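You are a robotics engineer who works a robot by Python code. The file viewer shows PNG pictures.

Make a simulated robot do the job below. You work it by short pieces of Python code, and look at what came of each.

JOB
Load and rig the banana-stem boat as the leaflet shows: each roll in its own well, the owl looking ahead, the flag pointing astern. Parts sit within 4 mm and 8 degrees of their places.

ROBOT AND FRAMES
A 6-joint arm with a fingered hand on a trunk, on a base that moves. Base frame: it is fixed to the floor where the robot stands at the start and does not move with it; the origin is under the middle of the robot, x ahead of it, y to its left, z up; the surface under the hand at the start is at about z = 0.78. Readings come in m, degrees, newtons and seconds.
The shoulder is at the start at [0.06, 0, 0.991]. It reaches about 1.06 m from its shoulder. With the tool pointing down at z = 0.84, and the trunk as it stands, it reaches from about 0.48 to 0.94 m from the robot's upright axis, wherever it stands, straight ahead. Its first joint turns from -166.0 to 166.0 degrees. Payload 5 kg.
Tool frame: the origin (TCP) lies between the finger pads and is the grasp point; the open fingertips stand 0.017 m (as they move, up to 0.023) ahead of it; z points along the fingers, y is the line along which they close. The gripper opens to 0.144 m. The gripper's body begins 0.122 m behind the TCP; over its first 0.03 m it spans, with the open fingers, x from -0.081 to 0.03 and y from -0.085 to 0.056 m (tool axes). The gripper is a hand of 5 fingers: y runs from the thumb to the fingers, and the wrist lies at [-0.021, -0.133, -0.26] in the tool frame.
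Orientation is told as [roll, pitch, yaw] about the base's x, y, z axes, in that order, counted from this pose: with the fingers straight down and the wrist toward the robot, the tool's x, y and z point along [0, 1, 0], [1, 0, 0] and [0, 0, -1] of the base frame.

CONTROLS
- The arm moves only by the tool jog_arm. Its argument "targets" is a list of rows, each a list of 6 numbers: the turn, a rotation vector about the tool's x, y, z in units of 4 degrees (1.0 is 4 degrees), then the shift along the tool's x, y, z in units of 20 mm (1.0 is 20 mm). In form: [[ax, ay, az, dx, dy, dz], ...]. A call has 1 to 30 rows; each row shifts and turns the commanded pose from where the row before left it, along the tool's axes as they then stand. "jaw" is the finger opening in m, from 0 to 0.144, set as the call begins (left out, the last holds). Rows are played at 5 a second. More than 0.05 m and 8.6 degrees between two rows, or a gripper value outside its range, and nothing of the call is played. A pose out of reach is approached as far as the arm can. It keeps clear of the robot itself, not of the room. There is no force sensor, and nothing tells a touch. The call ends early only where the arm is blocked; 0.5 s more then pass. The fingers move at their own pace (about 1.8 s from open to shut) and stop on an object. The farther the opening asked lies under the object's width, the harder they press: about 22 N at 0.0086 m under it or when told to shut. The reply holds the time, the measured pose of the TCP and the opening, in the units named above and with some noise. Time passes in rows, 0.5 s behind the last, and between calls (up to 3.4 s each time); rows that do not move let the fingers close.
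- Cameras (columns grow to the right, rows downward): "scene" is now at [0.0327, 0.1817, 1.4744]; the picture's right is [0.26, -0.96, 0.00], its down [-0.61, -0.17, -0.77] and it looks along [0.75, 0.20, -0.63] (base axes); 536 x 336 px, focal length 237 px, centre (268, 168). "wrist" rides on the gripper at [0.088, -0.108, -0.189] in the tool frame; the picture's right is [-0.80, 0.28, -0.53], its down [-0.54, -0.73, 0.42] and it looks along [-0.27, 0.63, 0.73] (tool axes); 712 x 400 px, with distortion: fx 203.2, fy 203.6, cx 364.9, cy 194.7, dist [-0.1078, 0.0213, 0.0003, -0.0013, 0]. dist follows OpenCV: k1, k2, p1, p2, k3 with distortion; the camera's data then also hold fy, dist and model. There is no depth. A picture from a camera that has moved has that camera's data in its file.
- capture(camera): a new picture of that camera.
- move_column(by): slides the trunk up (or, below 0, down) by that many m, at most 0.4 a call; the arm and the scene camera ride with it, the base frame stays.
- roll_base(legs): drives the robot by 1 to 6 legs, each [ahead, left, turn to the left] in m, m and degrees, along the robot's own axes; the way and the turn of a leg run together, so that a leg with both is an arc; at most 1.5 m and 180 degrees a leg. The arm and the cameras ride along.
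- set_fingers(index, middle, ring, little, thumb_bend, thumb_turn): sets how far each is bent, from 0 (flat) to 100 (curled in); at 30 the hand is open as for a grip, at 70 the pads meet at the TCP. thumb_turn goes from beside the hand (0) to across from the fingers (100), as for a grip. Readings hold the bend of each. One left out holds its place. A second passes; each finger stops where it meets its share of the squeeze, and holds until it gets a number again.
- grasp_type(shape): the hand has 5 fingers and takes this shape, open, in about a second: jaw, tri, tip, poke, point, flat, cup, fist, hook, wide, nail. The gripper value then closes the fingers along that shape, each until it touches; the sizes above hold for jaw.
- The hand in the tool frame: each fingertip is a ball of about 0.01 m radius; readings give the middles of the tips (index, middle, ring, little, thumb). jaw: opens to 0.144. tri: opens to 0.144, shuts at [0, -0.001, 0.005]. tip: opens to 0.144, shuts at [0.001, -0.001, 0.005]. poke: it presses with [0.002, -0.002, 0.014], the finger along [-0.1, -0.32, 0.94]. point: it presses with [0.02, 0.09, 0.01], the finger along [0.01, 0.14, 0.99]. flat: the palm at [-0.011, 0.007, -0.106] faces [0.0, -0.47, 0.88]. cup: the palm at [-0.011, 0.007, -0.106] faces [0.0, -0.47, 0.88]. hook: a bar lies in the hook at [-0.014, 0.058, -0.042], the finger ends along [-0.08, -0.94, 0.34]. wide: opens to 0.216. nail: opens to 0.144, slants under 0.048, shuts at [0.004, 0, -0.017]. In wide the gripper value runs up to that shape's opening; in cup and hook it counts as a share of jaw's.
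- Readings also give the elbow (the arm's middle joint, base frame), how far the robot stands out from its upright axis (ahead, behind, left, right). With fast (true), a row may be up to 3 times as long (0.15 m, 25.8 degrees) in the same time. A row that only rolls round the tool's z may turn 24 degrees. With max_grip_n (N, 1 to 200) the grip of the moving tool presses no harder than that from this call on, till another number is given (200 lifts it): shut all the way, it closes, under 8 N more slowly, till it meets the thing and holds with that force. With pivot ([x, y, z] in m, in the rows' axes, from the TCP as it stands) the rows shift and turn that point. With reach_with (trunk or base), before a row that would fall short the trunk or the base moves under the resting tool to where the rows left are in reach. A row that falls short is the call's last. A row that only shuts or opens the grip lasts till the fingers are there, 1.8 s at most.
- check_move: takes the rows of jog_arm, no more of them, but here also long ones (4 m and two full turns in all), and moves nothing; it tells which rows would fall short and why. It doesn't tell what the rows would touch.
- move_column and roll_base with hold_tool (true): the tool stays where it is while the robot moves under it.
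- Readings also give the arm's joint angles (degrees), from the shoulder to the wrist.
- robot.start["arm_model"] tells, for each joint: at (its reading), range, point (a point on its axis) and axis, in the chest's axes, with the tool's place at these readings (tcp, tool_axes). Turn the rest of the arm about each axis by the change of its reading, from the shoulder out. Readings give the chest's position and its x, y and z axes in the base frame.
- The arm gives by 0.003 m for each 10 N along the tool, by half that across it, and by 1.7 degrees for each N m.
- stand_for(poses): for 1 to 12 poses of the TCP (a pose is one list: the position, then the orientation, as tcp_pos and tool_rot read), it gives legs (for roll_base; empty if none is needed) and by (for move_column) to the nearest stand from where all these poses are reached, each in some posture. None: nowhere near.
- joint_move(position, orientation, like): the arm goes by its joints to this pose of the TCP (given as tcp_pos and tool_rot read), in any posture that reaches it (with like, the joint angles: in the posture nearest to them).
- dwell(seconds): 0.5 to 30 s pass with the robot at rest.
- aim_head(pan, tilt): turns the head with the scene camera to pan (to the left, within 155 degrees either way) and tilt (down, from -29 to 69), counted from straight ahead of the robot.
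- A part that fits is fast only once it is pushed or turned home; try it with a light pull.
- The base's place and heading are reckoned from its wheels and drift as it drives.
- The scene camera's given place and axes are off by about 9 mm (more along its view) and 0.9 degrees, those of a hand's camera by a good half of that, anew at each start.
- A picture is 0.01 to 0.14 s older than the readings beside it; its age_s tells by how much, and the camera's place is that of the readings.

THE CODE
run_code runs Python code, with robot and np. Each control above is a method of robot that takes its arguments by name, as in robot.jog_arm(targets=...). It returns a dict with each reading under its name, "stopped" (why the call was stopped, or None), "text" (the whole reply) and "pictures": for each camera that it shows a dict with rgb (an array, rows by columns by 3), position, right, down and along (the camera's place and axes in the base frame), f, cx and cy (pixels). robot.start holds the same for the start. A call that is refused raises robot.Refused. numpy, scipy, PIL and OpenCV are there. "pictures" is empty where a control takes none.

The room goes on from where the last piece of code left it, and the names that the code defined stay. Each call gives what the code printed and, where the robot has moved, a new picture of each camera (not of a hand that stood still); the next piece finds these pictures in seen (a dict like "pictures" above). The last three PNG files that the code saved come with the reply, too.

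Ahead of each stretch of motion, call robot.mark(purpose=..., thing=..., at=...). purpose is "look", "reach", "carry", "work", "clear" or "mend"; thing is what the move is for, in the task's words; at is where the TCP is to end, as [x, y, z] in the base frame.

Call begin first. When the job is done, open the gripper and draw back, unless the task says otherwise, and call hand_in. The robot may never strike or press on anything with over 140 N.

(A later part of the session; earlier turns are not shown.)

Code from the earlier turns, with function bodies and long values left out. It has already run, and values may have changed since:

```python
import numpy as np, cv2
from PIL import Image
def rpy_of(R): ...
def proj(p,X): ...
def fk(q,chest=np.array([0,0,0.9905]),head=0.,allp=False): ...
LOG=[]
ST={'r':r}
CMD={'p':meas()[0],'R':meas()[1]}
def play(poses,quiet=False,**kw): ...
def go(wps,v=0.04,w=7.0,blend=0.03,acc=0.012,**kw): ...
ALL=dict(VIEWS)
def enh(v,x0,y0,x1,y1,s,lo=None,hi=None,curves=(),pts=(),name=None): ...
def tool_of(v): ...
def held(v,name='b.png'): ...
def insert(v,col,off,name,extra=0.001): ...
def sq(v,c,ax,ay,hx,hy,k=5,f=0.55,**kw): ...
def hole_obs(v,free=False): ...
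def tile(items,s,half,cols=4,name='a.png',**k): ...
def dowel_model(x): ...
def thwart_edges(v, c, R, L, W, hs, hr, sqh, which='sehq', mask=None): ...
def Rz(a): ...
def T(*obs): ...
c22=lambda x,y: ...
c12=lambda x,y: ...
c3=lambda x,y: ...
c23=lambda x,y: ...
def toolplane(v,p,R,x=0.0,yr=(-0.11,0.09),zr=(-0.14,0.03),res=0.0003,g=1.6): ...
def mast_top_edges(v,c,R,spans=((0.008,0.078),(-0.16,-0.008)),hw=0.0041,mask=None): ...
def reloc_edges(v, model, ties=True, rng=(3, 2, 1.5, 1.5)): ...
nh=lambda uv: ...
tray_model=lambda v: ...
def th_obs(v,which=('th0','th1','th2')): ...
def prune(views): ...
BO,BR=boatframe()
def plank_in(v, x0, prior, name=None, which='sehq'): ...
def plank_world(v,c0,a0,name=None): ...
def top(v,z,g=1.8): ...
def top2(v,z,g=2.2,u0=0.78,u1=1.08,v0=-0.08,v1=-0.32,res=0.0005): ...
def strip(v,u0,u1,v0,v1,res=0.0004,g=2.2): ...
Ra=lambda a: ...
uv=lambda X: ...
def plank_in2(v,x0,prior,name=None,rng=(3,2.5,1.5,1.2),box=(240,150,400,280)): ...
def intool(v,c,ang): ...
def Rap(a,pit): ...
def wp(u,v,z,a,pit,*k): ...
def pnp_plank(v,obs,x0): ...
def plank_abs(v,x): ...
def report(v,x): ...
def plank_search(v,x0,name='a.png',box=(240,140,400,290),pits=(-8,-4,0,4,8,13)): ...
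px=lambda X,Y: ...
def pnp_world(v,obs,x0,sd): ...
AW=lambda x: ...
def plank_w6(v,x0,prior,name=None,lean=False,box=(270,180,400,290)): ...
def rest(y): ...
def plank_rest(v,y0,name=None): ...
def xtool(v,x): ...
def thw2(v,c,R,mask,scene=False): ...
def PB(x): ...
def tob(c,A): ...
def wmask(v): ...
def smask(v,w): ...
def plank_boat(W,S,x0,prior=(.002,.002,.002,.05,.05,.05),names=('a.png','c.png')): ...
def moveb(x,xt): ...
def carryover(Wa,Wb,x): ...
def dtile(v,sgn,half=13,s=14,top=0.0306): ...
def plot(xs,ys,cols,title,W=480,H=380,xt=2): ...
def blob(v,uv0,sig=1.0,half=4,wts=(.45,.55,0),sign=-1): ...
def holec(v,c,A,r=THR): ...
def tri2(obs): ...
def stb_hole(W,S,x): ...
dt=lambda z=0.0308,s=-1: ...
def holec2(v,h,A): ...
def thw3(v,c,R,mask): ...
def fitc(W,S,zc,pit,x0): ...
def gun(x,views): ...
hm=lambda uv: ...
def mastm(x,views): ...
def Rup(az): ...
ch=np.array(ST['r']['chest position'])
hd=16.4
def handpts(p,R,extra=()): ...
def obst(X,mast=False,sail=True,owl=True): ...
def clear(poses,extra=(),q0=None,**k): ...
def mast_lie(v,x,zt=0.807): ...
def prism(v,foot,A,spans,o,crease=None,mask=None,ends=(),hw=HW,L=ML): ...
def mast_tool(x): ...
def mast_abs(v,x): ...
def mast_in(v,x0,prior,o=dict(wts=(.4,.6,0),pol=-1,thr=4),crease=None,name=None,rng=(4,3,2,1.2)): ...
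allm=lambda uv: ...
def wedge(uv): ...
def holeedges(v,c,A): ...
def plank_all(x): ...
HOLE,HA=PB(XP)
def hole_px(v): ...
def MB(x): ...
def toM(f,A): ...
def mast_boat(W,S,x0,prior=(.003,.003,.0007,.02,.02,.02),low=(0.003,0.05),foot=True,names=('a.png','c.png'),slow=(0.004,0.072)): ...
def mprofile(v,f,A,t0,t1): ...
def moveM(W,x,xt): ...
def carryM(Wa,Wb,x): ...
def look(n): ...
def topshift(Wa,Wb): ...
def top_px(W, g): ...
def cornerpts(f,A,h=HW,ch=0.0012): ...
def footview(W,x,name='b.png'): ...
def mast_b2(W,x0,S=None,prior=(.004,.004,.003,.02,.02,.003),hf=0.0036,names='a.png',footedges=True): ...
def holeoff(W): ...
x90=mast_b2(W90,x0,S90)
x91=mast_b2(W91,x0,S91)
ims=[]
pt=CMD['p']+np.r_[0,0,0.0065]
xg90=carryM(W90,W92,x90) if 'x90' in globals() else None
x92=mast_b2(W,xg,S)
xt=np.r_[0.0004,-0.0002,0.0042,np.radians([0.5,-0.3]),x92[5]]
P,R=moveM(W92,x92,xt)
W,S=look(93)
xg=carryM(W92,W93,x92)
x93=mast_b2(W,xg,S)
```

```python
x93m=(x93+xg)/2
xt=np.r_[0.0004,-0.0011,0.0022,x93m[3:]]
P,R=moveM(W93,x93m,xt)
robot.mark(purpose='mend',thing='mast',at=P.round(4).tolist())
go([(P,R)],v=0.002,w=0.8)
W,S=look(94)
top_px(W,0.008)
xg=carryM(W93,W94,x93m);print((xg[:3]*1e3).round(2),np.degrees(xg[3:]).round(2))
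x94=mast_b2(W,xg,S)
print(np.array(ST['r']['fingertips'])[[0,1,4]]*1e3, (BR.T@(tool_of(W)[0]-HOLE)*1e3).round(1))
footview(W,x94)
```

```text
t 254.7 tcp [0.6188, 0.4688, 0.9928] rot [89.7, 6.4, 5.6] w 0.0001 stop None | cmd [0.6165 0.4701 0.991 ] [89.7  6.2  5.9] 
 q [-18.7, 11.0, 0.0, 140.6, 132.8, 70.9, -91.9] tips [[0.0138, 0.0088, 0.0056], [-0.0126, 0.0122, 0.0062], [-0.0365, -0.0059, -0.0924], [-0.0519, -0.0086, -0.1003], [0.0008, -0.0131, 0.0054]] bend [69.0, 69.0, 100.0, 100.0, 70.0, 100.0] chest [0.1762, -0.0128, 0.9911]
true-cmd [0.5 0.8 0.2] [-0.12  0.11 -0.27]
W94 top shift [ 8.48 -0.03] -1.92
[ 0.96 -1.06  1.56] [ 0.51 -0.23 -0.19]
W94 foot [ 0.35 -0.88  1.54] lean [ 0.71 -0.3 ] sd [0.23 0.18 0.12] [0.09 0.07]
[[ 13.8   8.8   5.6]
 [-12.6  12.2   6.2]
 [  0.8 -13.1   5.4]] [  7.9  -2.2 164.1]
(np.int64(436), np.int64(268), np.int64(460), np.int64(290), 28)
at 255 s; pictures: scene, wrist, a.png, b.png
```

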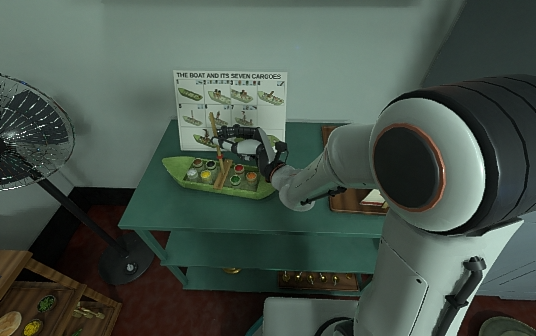

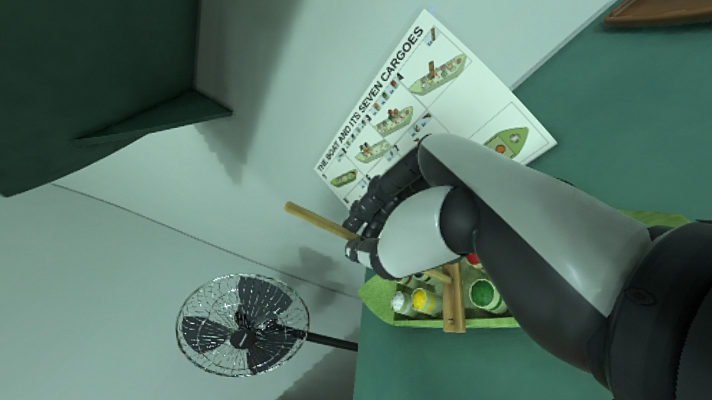

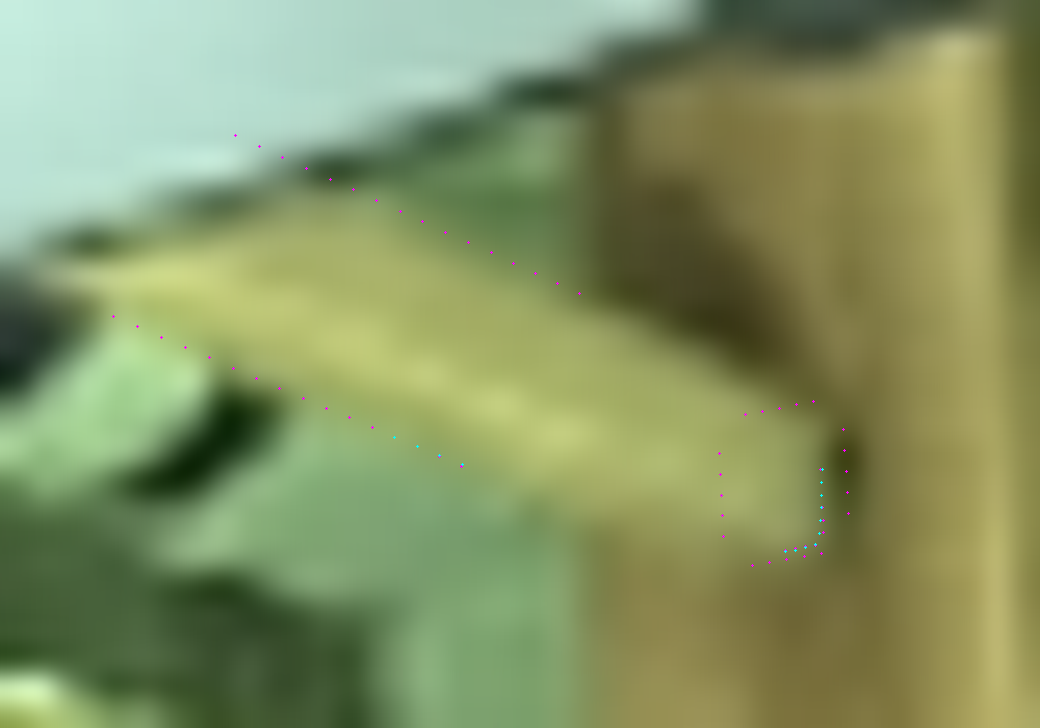

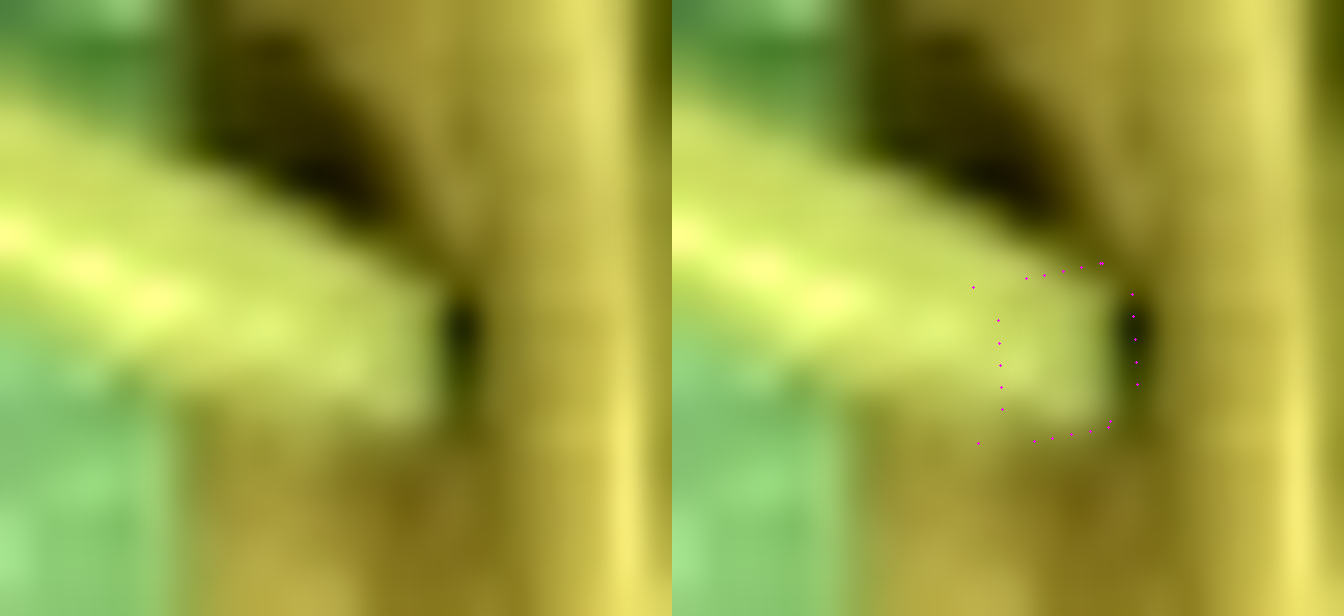

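```python
P=CMD['p']+BR@np.r_[0,0.0005,0]+np.r_[0,0,-0.001]
P2=P+np.r_[0,0,-0.005]
robot.mark(purpose='carry',thing='mast',at=P2.round(4).tolist())
play([(P,CMD['R']),(P+np.r_[0,0,-0.0015],CMD['R']),(P+np.r_[0,0,-0.003],CMD['R']),(P2,CMD['R'])])
W,S=look(95)
top_px(W,0.008)
xg=carryM(W94,W95,x94);print((xg[:3]*1e3).round(2),np.degrees(xg[3:]).round(2))
x95=mast_b2(W,xg,S,footedges=False)
print(np.array(ST['r']['fingertips'])[[0,1,4]]*1e3, (BR.T@(tool_of(W)[0]-HOLE)*1e3).round(1))
footview(W,x95)
```

```text
t 255.8 tcp [0.6174, 0.4687, 0.9879] rot [89.7, 6.4, 5.6] w 0.0001 stop None | cmd [0.617  0.4702 0.985 ] [89.7  6.2  5.9] 
 q [-18.6, 11.9, 0.0, 140.5, 132.6, 71.8, -92.6] tips [[0.0137, 0.0096, 0.0071], [-0.0128, 0.0122, 0.0063], [-0.0365, -0.0059, -0.0924], [-0.0519, -0.0086, -0.1003], [0.0008, -0.0131, 0.0054]] bend [68.0, 69.0, 100.0, 100.0, 70.0, 100.0] chest [0.1762, -0.0128, 0.9912]
true-cmd [0.9 0.9 1.5] [-0.11  0.12 -0.33]
W95 top shift [8.56 0.5 ] -1.97
[ 0.28  0.05 -3.09] [ 0.72 -0.29 -0.3 ]
W95 foot [ 1.66 -1.25 -3.05] lean [0.56 0.07] sd [2.14 1.11 0.12] [0.55 0.29]
[[ 13.7   9.6   7.1]
 [-12.8  12.2   6.3]
 [  0.8 -13.1   5.4]] [  7.8  -1.2 159.5]
(np.int64(434), np.int64(268), np.int64(458), np.int64(290), 28)
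at 256 s; pictures: scene, wrist, a.png, b.png
```

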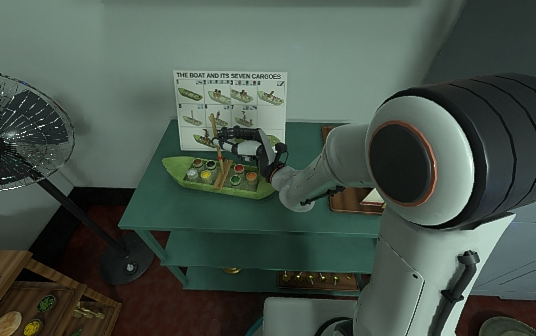

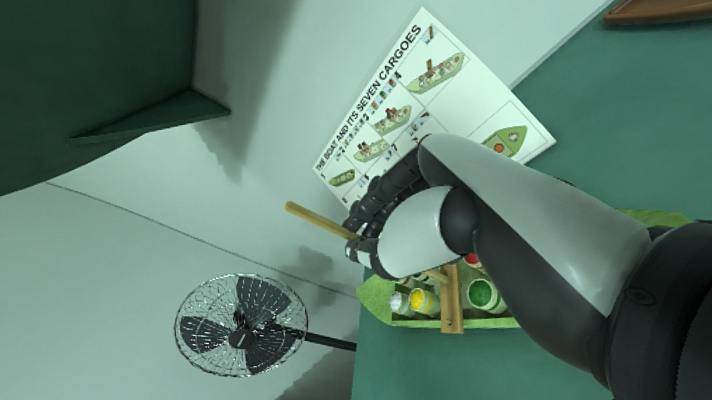

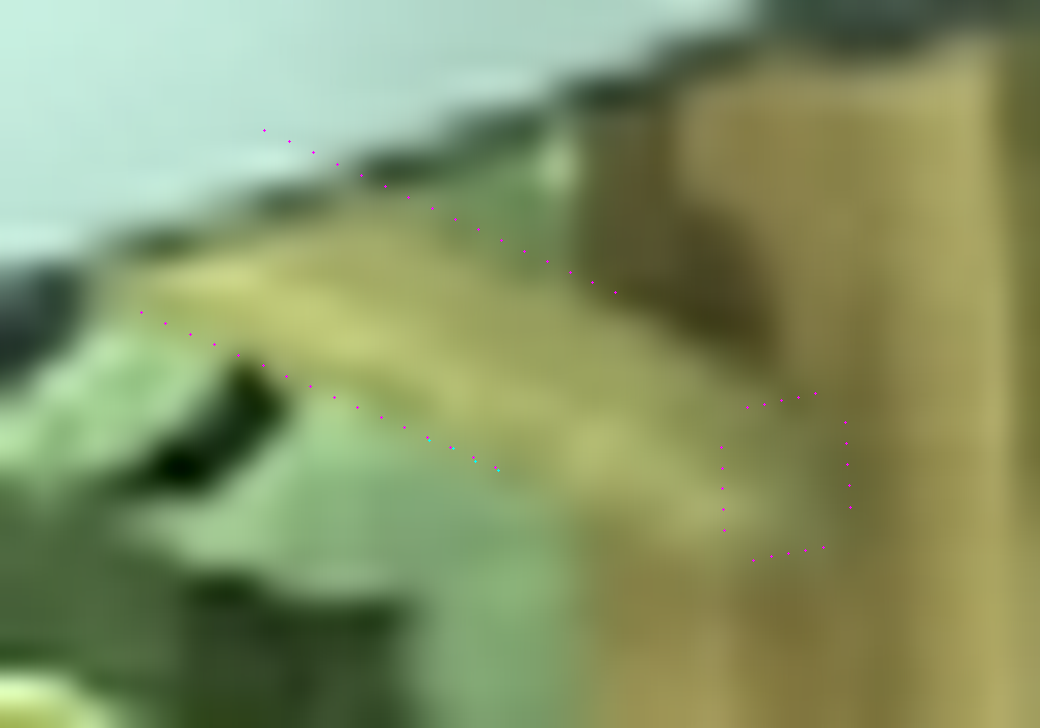

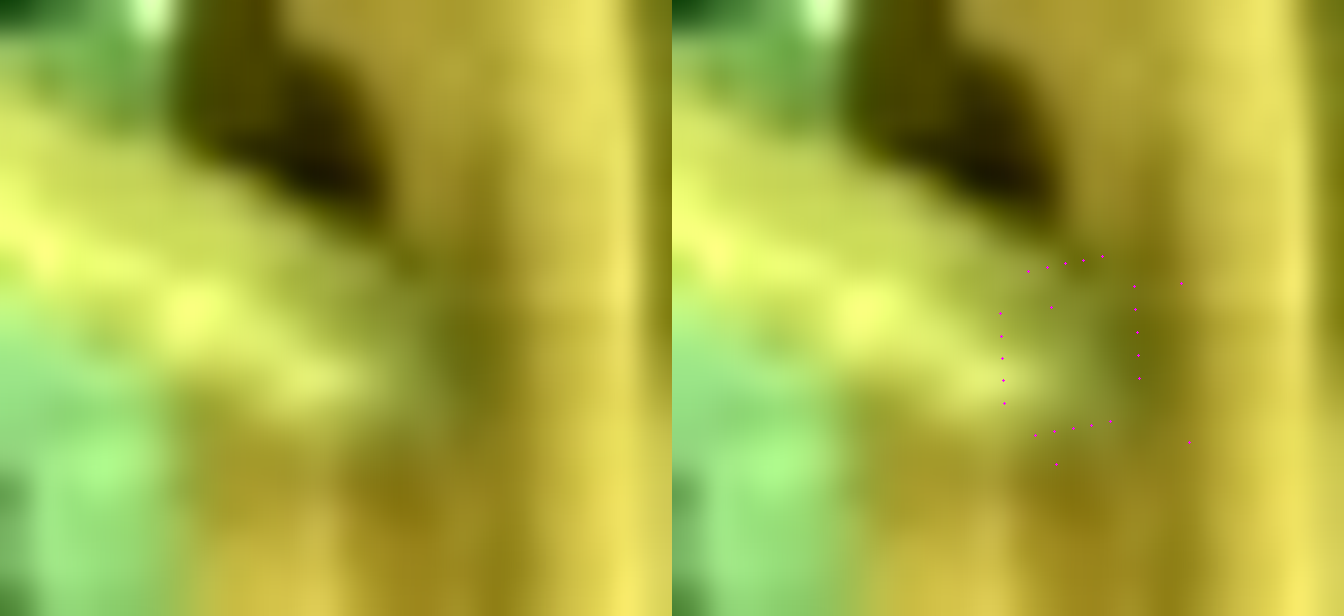

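```python
P0=CMD['p'].copy()
dz=[3,7,11,15,18,20,21.5,23,24.5,25.5]
P2=P0+np.r_[0,0,-dz[-1]*1e-3]
robot.mark(purpose='carry',thing='mast',at=P2.round(4).tolist())
play([(P0+np.r_[0,0,-d*1e-3],CMD['R']) for d in dz])
W,S=look(96)
top_px(W,0.008)
xg=carryM(W94,W96,x94);print((xg[:3]*1e3).round(2),np.degrees(xg[3:]).round(2))
print(np.array(ST['r']['fingertips'])[[0,1,4]]*1e3, (BR.T@(tool_of(W)[0]-HOLE)*1e3).round(1))
u=proj(W,HOLE)[0].astype(int);Image.fromarray(enh(W,u[0]-50,u[1]-30,u[0]+50,u[1]+60,10)).save('a.png')
u=proj(S,HOLE)[0].astype(int);Image.fromarray(enh(S,u[0]-40,u[1]-60,u[0]+70,u[1]+30,10)).save('b.png')
```

```text
t 258.2 tcp [0.6178, 0.4676, 0.9609] rot [89.7, 6.4, 5.6] w 0.0001 stop None | cmd [0.617  0.4702 0.9595] [89.7  6.2  5.9] 
 q [-18.6, 16.6, 0.0, 140.5, 131.9, 77.0, -96.7] tips [[0.0129, 0.009, 0.0072], [-0.0128, 0.0122, 0.0063], [-0.0365, -0.0059, -0.0924], [-0.0519, -0.0086, -0.1003], [0.0008, -0.0131, 0.0054]] bend [69.0, 69.0, 100.0, 100.0, 70.0, 100.0] chest [0.1762, -0.0128, 0.9911]
true-cmd [-0.3 -0.5  0.2] [-0.05  0.16 -0.31]
W96 top shift [8.23 0.13] -1.98
[  1.32  -1.41 -29.89] [ 0.78 -0.26 -0.29]
[[ 12.9   9.    7.2]
 [-12.8  12.2   6.3]
 [  0.8 -13.1   5.4]] [  9.   -2.6 132.7]
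at 258 s; pictures: scene, wrist, a.png, b.png
```

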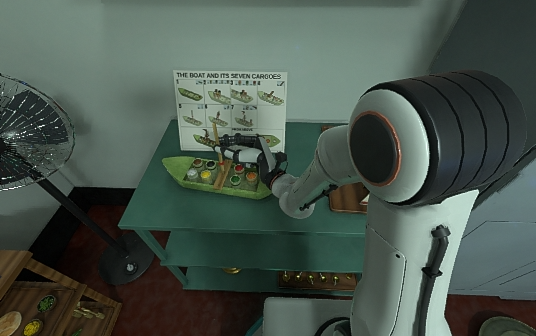

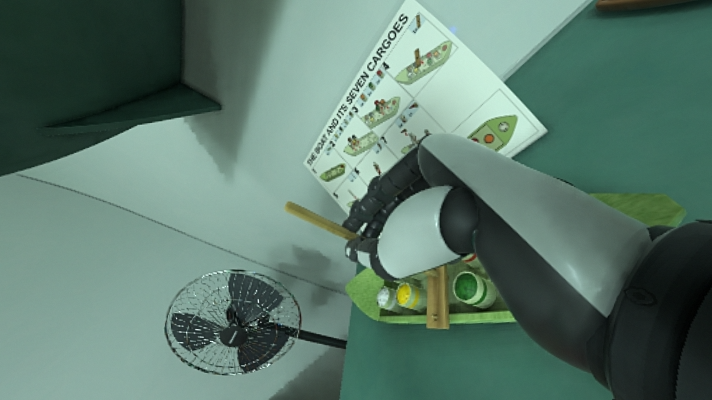

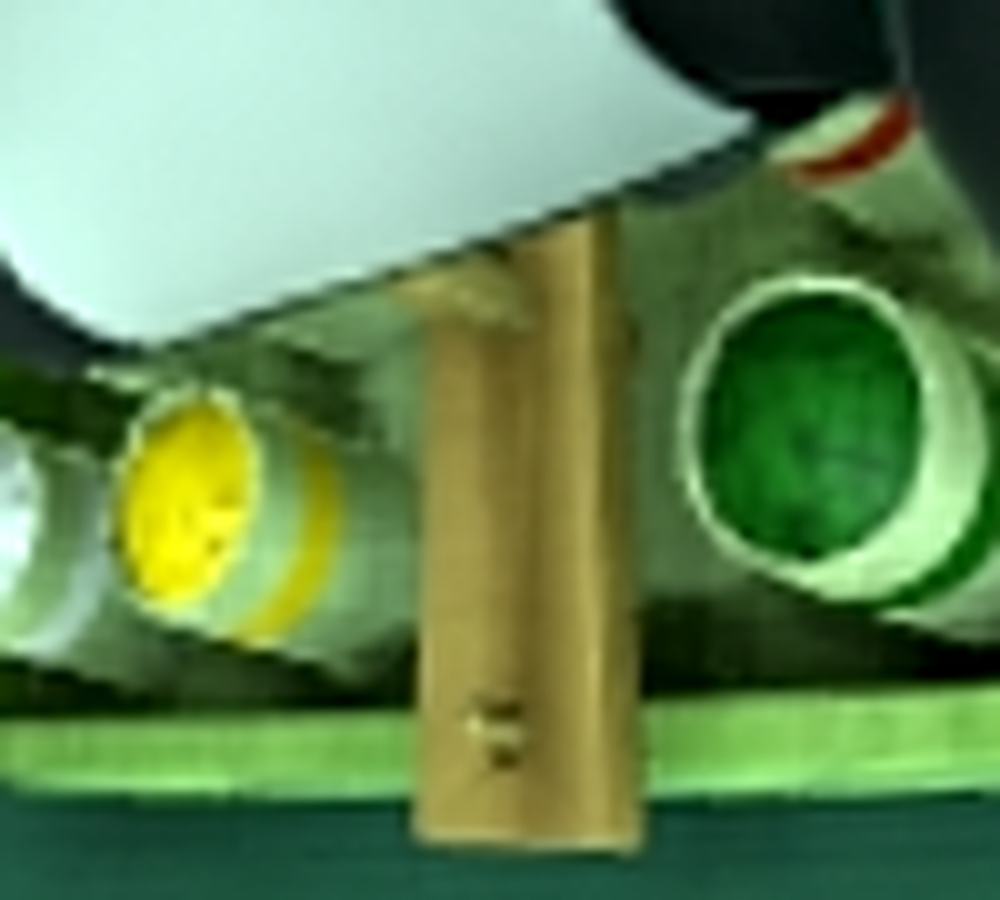

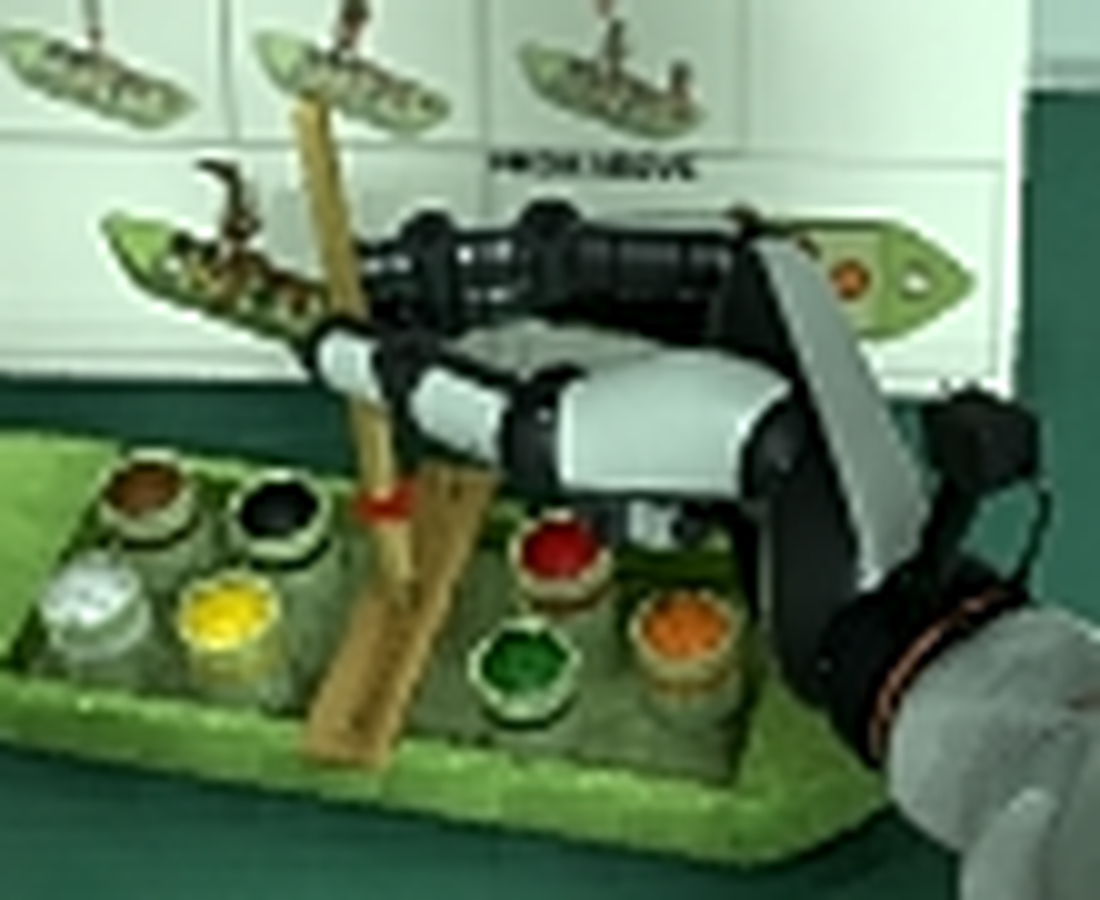

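```python
p,R=tool_of(W96)
for d in (0,0.010,0.014):
    print(d);clear([(p-np.r_[0,0,d],R)],None,np.array(ST['r']['joint angles']) if 'joint angles' in ST['r'] else None) if False else None
print([k for k in ST['r'].keys()])
```

```text
0
0.01
0.014
['stopped', 'text', 't', 'tcp_pos', 'tool_rot', 'grip_width', 'shape', 'bend', 'fingertips', 'joint angles', 'elbow', "joints allow a turn about the tool's z of", 'trunk travel left (down, up)', 'robot x, y, heading', 'stands out', 'chest position', 'chest axes', 'head pan, tilt', 'pictures']
at 258 s; pictures: none, as the robot has not moved
```

```python
p,R=tool_of(W96)
clear([(p-np.r_[0,0,d],R) for d in (0,0.008,0.012)])
J=fk(np.array(ST['r']['joint angles']),ch,hd,True)[2];print(np.round(J,3))
hp=handpts(p,R);i=np.argsort(hp[:,2])[:5];print((hp[i]-BO)@BR*1e3,hp[i,2])
```

```text
0 [0.73 0.27] 0.96 [-19.  17. 140. 132.  77. -97.]  | hand boat 0.031 | wrist boat 0.054 | part - 0.000
1 [0.73 0.27] 0.952 [-19.  18. 140. 132.  78. -98.]  | hand boat 0.023 | wrist boat 0.046 | part - 0.000
2 [0.73 0.27] 0.948 [-19.  19. 140. 132.  79. -99.]  | hand boat 0.019 | wrist boat 0.042 | part - 0.000
[[0.234 0.005 0.819]
 [0.234 0.005 0.991]
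 [0.259 0.022 1.092]
 [0.347 0.084 1.318]
 [0.419 0.134 1.213]
 [0.508 0.197 0.956]
 [0.544 0.256 0.951]]
[[141.0713  40.6228  70.5385]
 [ 60.9205  37.185   70.7111]
 [  9.3455 -10.9063  75.931 ]
 [ 38.0495 -51.5865  80.5362]
 [136.5572 -99.4405  86.1233]] [0.8729 0.873  0.8782 0.8829 0.8884]
at 258 s; pictures: none, as the robot has not moved
```

```python
P0=CMD['p'].copy()
dz=[2.5,5,7.5,9.5,11]
P2=P0+np.r_[0,0,-dz[-1]*1e-3]
robot.mark(purpose='work',thing='mast',at=P2.round(4).tolist())
play([(P0+np.r_[0,0,-d*1e-3],CMD['R']) for d in dz])
W,S=look(97)
y=top_px(W,0.010)
xg=carryM(W94,W97,x94);print((xg[:3]*1e3).round(2),np.degrees(xg[3:]).round(2),'foot z',xg[2]*1e3+(y[0]-0.00848)*1e3)
print(np.array(ST['r']['fingertips'])[[0,1,4]]*1e3, (BR.T@(tool_of(W)[0]-HOLE)*1e3).round(1))
u=proj(S,HOLE)[0].astype(int);Image.fromarray(enh(S,u[0]-40,u[1]-60,u[0]+70,u[1]+30,10)).save('b.png')
```

```text
t 259.6 tcp [0.6194, 0.4677, 0.9491] rot [89.7, 6.4, 5.6] w 0.0001 stop None | cmd [0.617  0.4702 0.9485] [89.7  6.2  5.9] 
 q [-18.5, 18.6, 0.0, 140.1, 131.4, 78.8, -98.1] tips [[0.0116, 0.0096, 0.0068], [-0.0113, 0.012, 0.0057], [-0.0365, -0.0059, -0.0924], [-0.0519, -0.0086, -0.1003], [0.0008, -0.0131, 0.0054]] bend [69.0, 69.0, 100.0, 100.0, 69.0, 100.0] chest [0.1762, -0.0128, 0.9912]
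true-cmd [ 1.1 -0.8  0.8] [-0.04  0.17 -0.22]
W97 top shift [8.12 0.55] -2.1
[  1.72  -0.07 -40.29] [ 0.79 -0.25 -0.2 ] foot z -40.645491606867495
[[ 11.6   9.6   6.8]
 [-11.3  12.    5.7]
 [  0.8 -13.1   5.4]] [  9.5  -1.3 122.2]
at 260 s; pictures: scene, wrist, b.png
```

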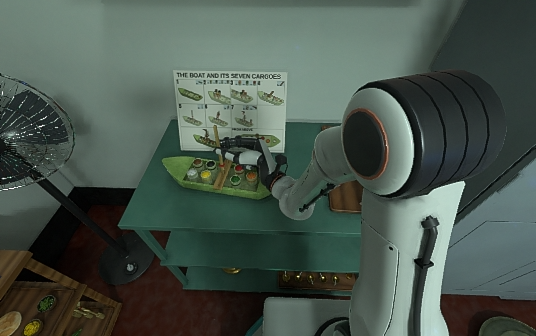

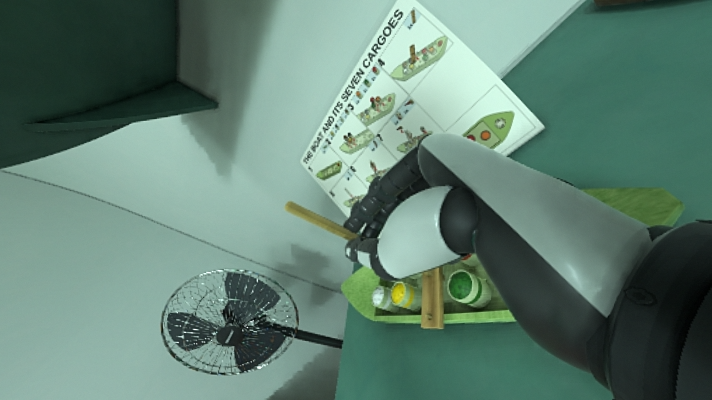

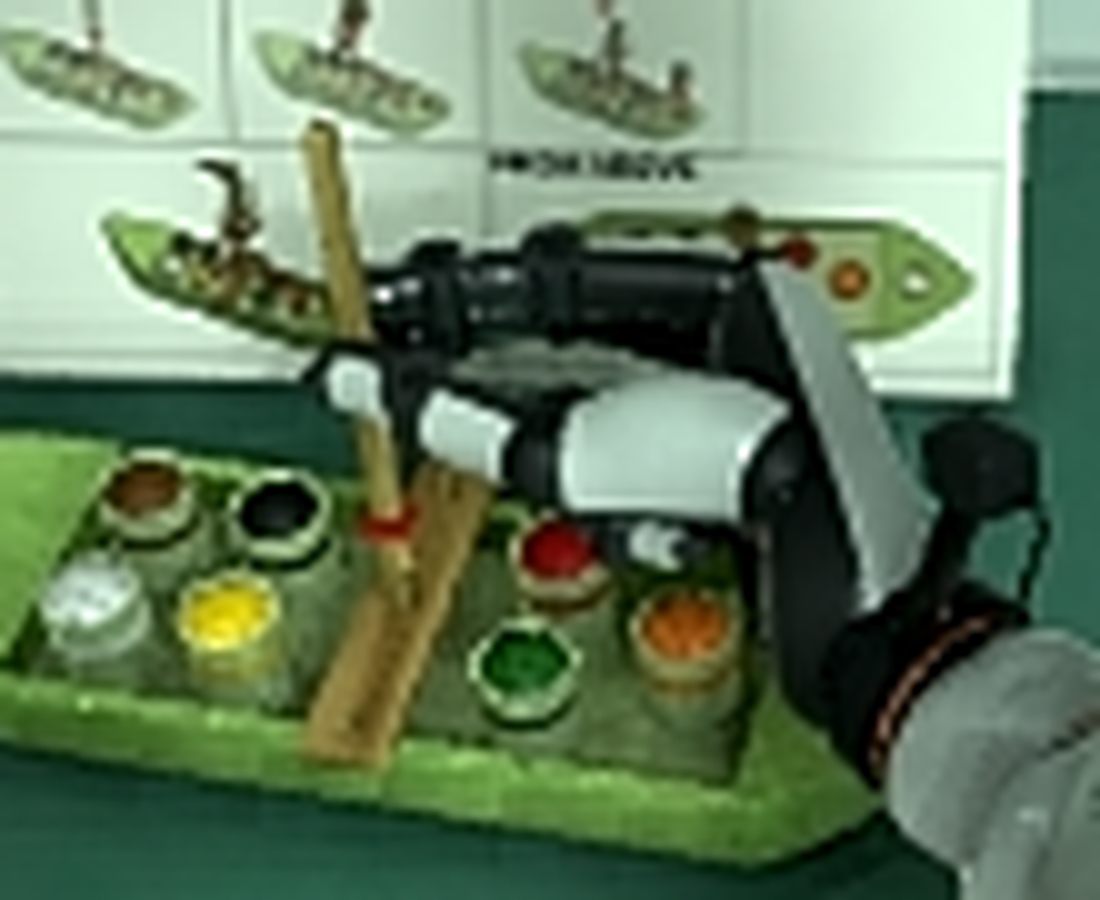

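```python
P0=CMD['p'].copy()
dz=[1.5,3,4.2]
P2=P0+np.r_[0,0,-dz[-1]*1e-3]
robot.mark(purpose='work',thing='mast',at=P2.round(4).tolist())
play([(P0+np.r_[0,0,-d*1e-3],CMD['R']) for d in dz])
W,S=look(98)
y=top_px(W,0.010)
xg=carryM(W94,W98,x94);print((xg[:3]*1e3).round(2),np.degrees(xg[3:]).round(2),'foot z',xg[2]*1e3+(y[0]-0.00848)*1e3)
print(np.array(ST['r']['fingertips'])[[0,1,4]]*1e3, (BR.T@(tool_of(W)[0]-HOLE)*1e3).round(1))
u=proj(S,HOLE)[0].astype(int);Image.fromarray(enh(S,u[0]-40,u[1]-60,u[0]+70,u[1]+30,10)).save('b.png')
```

```text
t 260.4 tcp [0.6199, 0.4683, 0.9486] rot [90.0, 6.3, 5.7] w 0.0001 stop None | cmd [0.617  0.4702 0.9443] [89.7  6.2  5.9] 
 q [-18.6, 19.3, 0.0, 139.8, 131.4, 79.6, -98.6] tips [[0.0116, 0.0096, 0.0068], [-0.0113, 0.012, 0.0057], [-0.0365, -0.0059, -0.0924], [-0.0519, -0.0086, -0.1003], [0.0008, -0.0131, 0.0054]] bend [69.0, 69.0, 100.0, 100.0, 69.0, 100.0] chest [0.1761, -0.013, 0.9913]
true-cmd [1.8 0.2 3. ] [ 0.21  0.09 -0.31]
W98 top shift [8.86 0.52] -1.87
[  0.15   1.04 -42.27] [ 1.03 -0.37 -0.29] foot z -41.883687554548686
[[ 11.6   9.6   6.8]
 [-11.3  12.    5.7]
 [  0.8 -13.1   5.4]] [  8.6  -0.5 120.2]
at 260 s; pictures: scene, wrist, b.png
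```

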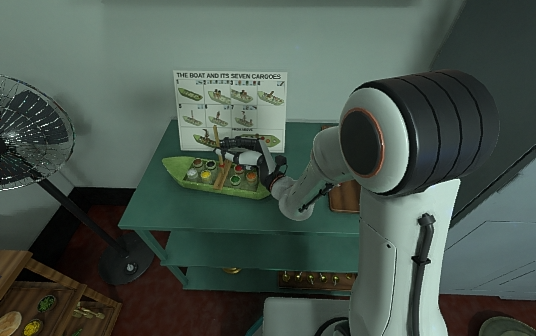

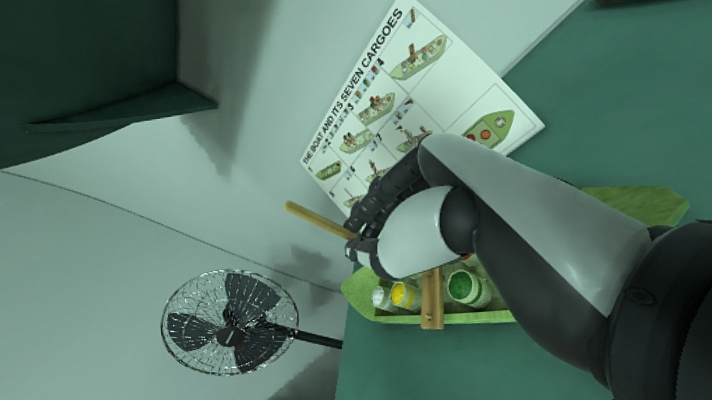

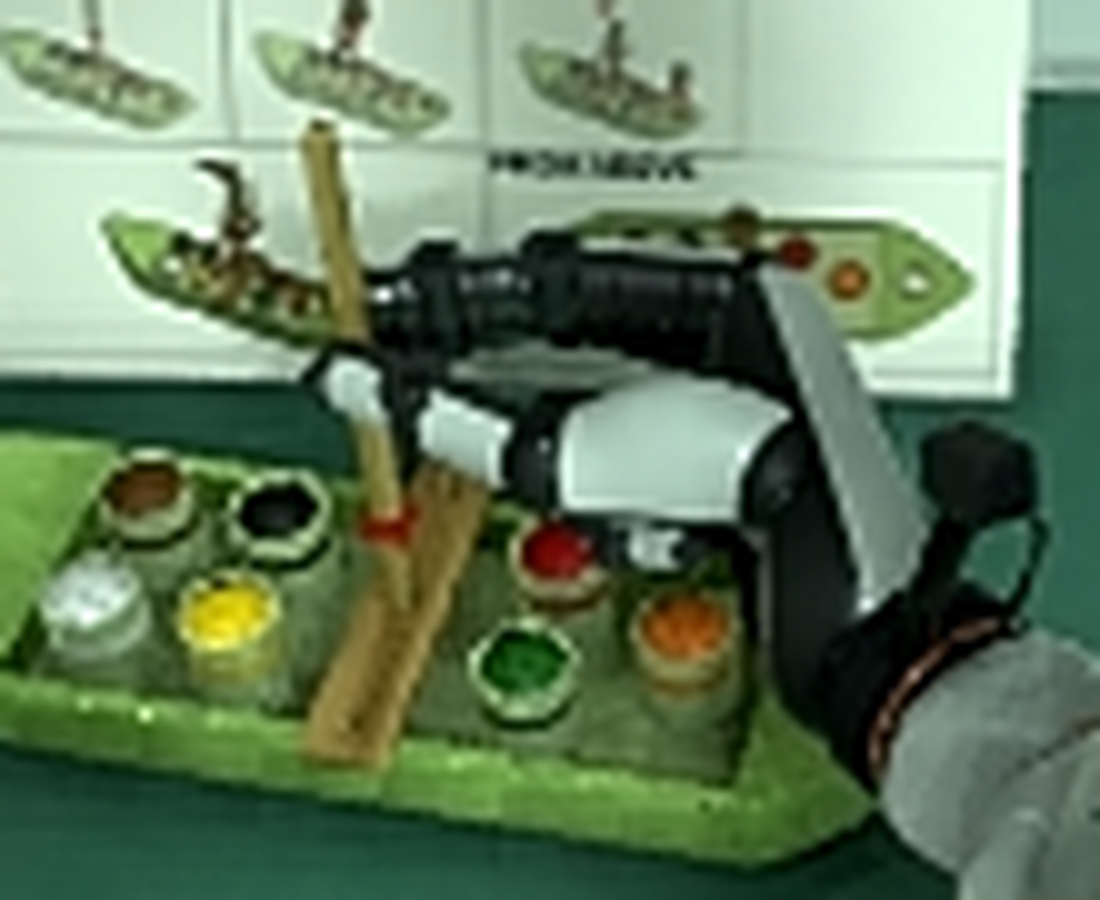

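```python
SC=np.array([0.684,-0.064,0.85])
L=[]
for k,v in ALL.items():
    if v.get('cam')!='wrist': continue
    u=proj(v,SC)[0];d=np.linalg.norm(v['position']-SC);dirn=(SC-v['position'])/d
    if 20<u[0]<692 and 20<u[1]<380 and dirn@v['along']>0.4 and d<0.5: L.append((k,round(d,3),u.round(0),np.round(np.degrees([np.arctan2(-dirn[1],-dirn[0]),np.arcsin(-dirn[2])]))))
for l in L: print(l)
```

```text
('W0', np.float64(0.473), array([375., 225.]), array([144.,  49.]))
('W1', np.float64(0.476), array([397., 344.]), array([113.,  49.]))
('W38', np.float64(0.276), array([402., 333.]), array([151.,  48.]))
('W39', np.float64(0.254), array([424., 333.]), array([152.,  43.]))
('W43', np.float64(0.191), array([131., 233.]), array([ 5., 66.]))
('W44', np.float64(0.163), array([ 99., 220.]), array([ 7., 62.]))
('W45', np.float64(0.16), array([ 96., 217.]), array([ 7., 61.]))
('W46', np.float64(0.16), array([ 98., 217.]), array([ 6., 61.]))
('W47', np.float64(0.16), array([100., 219.]), array([ 6., 62.]))
('W48', np.float64(0.174), array([114., 225.]), array([ 6., 64.]))
('W49', np.float64(0.16), array([ 92., 204.]), array([ 2., 59.]))
('W50', np.float64(0.163), array([ 89., 212.]), array([ 8., 60.]))
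('W51', np.float64(0.163), array([ 88., 213.]), array([ 8., 60.]))
('W52', np.float64(0.162), array([ 86., 212.]), array([ 8., 60.]))
('W53', np.float64(0.185), array([113., 225.]), array([ 8., 64.]))
('W54', np.float64(0.169), array([ 44., 208.]), array([10., 57.]))
('W55', np.float64(0.17), array([ 45., 209.]), array([10., 57.]))
('W81', np.float64(0.187), array([221., 197.]), array([-39.,  66.]))
('W82', np.float64(0.164), array([223., 183.]), array([-40.,  62.]))
('W83', np.float64(0.2), array([223., 204.]), array([-40.,  67.]))
at 260 s; pictures: none, as the robot has not moved
```

```python
def around(v,X,hw,hh,s,**k):
    u=proj(v,X)[0].astype(int);H,Wd=v['rgbf'].shape[:2];u=np.clip(u,[hw,hh],[Wd-hw,H-hh])
    im=enh(v,u[0]-hw,u[1]-hh,u[0]+hw,u[1]+hh,s,**k).copy();cv2.putText(im,'%s %d,%d'%(v['name'],u[0]-hw,u[1]-hh),(3,14),0,0.5,(255,255,255));return im
Image.fromarray(np.vstack([np.hstack([around(ALL[k],SC+[0,0,.02],110,95,3) for k in r]) for r in (('W81','W82'),('W43','W53'))])).save('a.png')
Image.fromarray(np.vstack([np.hstack([around(ALL[k],SC,66,57,5) for k in r]) for r in (('W0','W1'),('W38','W39'))])).save('b.png')
Ls=[(k,proj(v,SC)[0].round(0)) for k,v in ALL.items() if v.get('cam')=='scene'];print(Ls)
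```

```text
[('S0', array([389., 205.])), ('S1', array([390., 195.])), ('S2', array([390., 195.])), ('S5', array([391., 195.])), ('S6', array([391., 195.])), ('S38', array([390., 195.])), ('S39', array([390., 195.])), ('S43', array([390., 195.])), ('S44', array([390., 195.])), ('S53', array([390., 195.])), ('S70', array([391., 195.])), ('S71', array([390., 195.])), ('S72', array([390., 195.])), ('S73', array([391., 195.])), ('S74', array([390., 195.])), ('S75', array([391., 195.])), ('S76', array([391., 195.])), ('S77', array([391., 195.])), ('S78', array([391., 195.])), ('S79', array([390., 195.])), ('S80', array([391., 195.])), ('S84', array([390., 195.])), ('S85', array([390., 195.])), ('S86', array([390., 195.])), ('S87', array([390., 195.])), ('S88', array([390., 195.])), ('S89', array([390., 195.])), ('S90', array([390., 195.])), ('S91', array([390., 195.])), ('S92', array([390., 195.])), ('S93', array([390., 195.])), ('S94', array([390., 195.])), ('S95', array([390., 195.])), ('S96', array([390., 195.])), ('S97', array([390., 195.])), ('S98', array([390., 195.]))]
at 260 s; pictures: a.png, b.png
```

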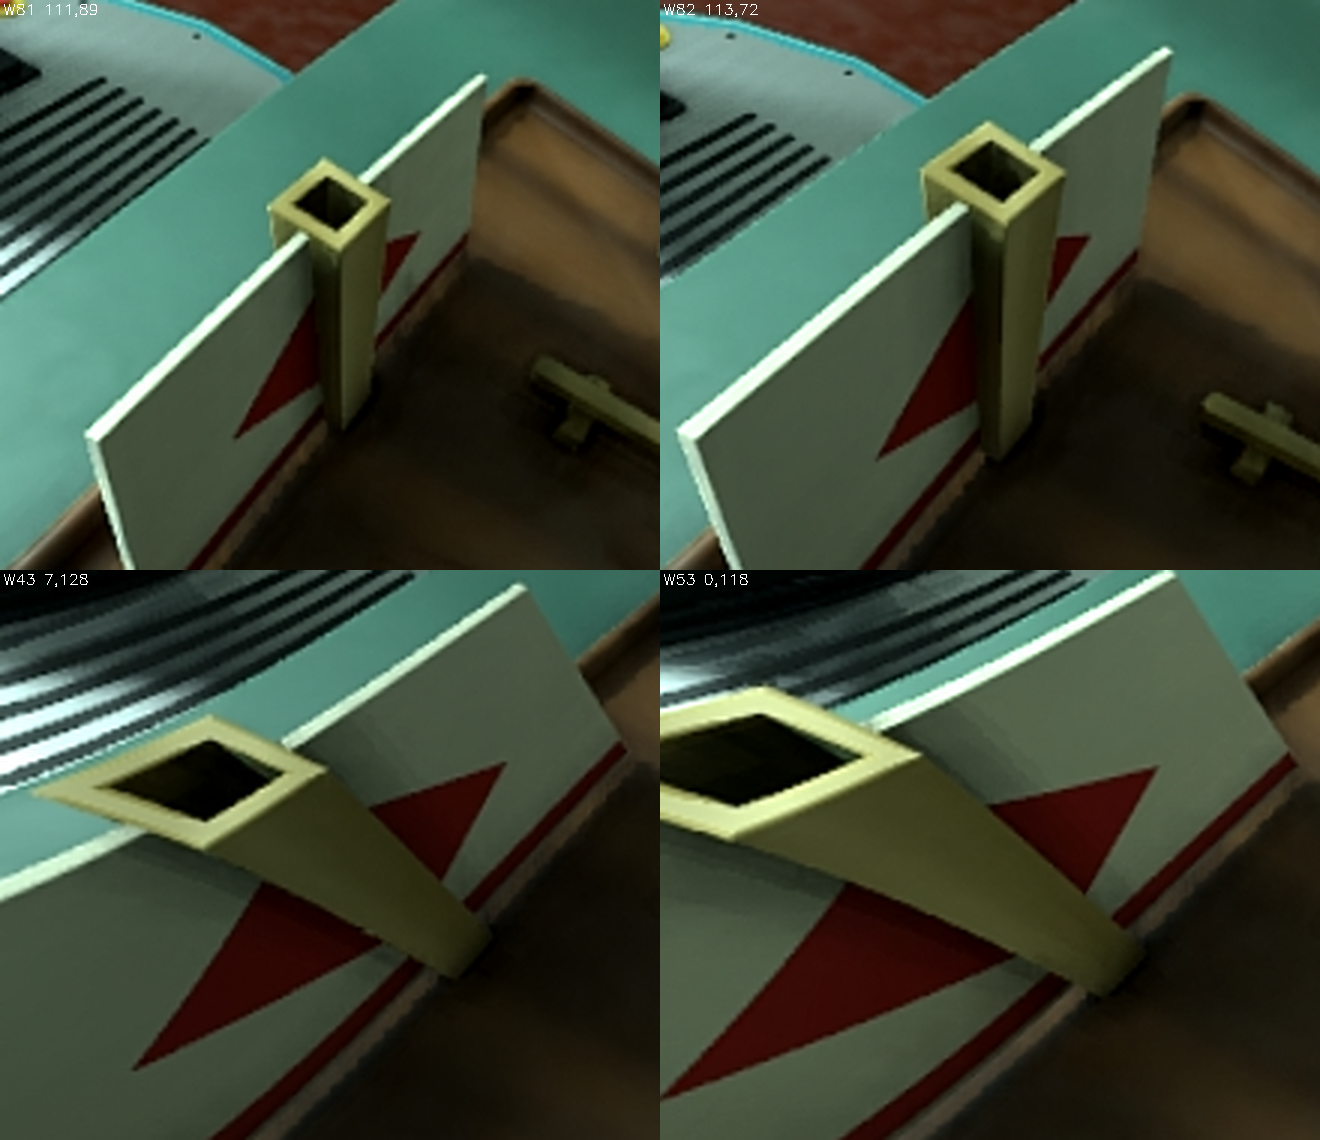

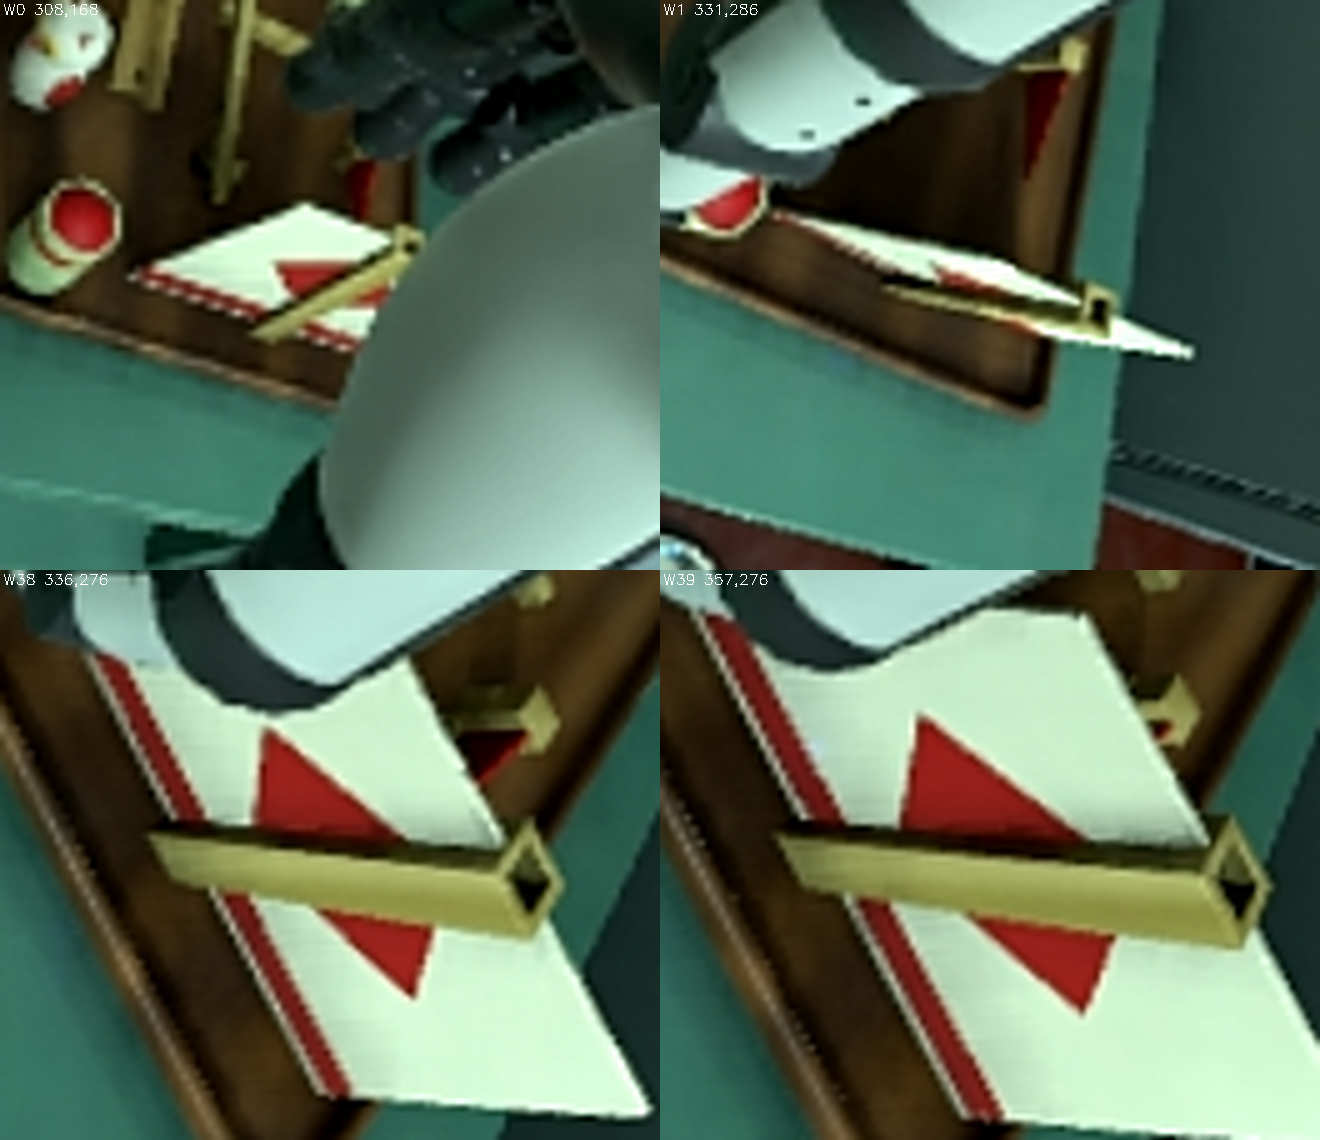

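```python
c81=lambda x,y:(ALL['W81'],np.array([111+x/3,89+y/3]),1)
c82=lambda x,y:(ALL['W82'],np.array([113+(x-660)/3,72+y/3]),1)
c43=lambda x,y:(ALL['W43'],np.array([7+x/3,128+(y-570)/3]),1)
c38=lambda x,y:(ALL['W38'],np.array([336+x/5,276+(y-570)/5]),.5)
T={'t_near_left':[c81(325,158),c82(989,122),c43(210,716),c38(497,874)],
't_far_left':[c81(391,202),c82(1066,172),c43(328,771),c38(528,818)],
't_far_right':[c81(341,253),c82(1007,227),c43(205,851),c38(567,884)],
't_near_right':[c81(268,208),c82(920,172),c43(31,793),c38(531,942)],
'cloth_top_left':[c81(484,76),c82(1168,49),c43(521,587)],
'cloth_top_right':[c81(92,436),c82(686,432),c38(652,1110)],
'dia_left':[c81(418,233),c82(1090,236),c43(508,762)],
'dia_right':[c81(234,438),c82(876,461),c43(132,1071)],
'b_far_right':[c81(343,431),c82(1000,461),c43(458,978)],
'b_far_left':[c81(374,397),c82(1034,423),c43(492,938)]}
TX={}
for k,o in T.items():
    X,r=tri2(o);TX[k]=X;print(k,X.round(4),np.array(r).tolist())
print([('dv' in ALL[k]) for k in ('W38','W39','W43','W53','W81','W82','W83')])
```

```text
t_near_left [ 0.6763 -0.0591  0.9067] [[-0.35, 0.25], [-0.41, -0.56], [0.58, 0.25], [0.05, -0.6]]
t_far_left [ 0.6902 -0.0554  0.9061] [[-0.26, -0.19], [-0.24, 0.23], [0.44, -0.03], [0.18, -0.24]]
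t_far_right [ 0.6941 -0.0699  0.9064] [[-0.31, -0.2], [-0.37, -0.43], [0.82, 0.7], [0.01, -0.35]]
t_near_right [ 0.6796 -0.0733  0.9061] [[-0.37, -0.21], [-0.47, -0.58], [1.19, 0.92], [-0.07, -0.56]]
cloth_top_left [ 0.6732 -0.0146  0.9051] [[-0.34, 0.07], [0.22, -0.26], [0.24, 0.19]]
cloth_top_right [ 0.6972 -0.1145  0.905 ] [[-0.12, -0.13], [-0.43, 0.23], [-0.07, -0.34]]
dia_left [ 0.6763 -0.0286  0.8507] [[0.24, -0.29], [-0.34, 0.02], [0.11, 0.31]]
dia_right [ 0.6948 -0.0986  0.855 ] [[-0.24, 0.36], [0.09, -0.59], [0.41, 0.14]]
b_far_right [ 0.6935 -0.0691  0.7858] [[-0.3, -0.32], [0.18, 0.07], [0.16, 0.29]]
b_far_left [ 0.693  -0.0564  0.7951] [[-0.42, -0.48], [0.2, 0.02], [0.3, 0.53]]
[True, False, True, True, True, True, True]
at 260 s; pictures: none, as the robot has not moved
```

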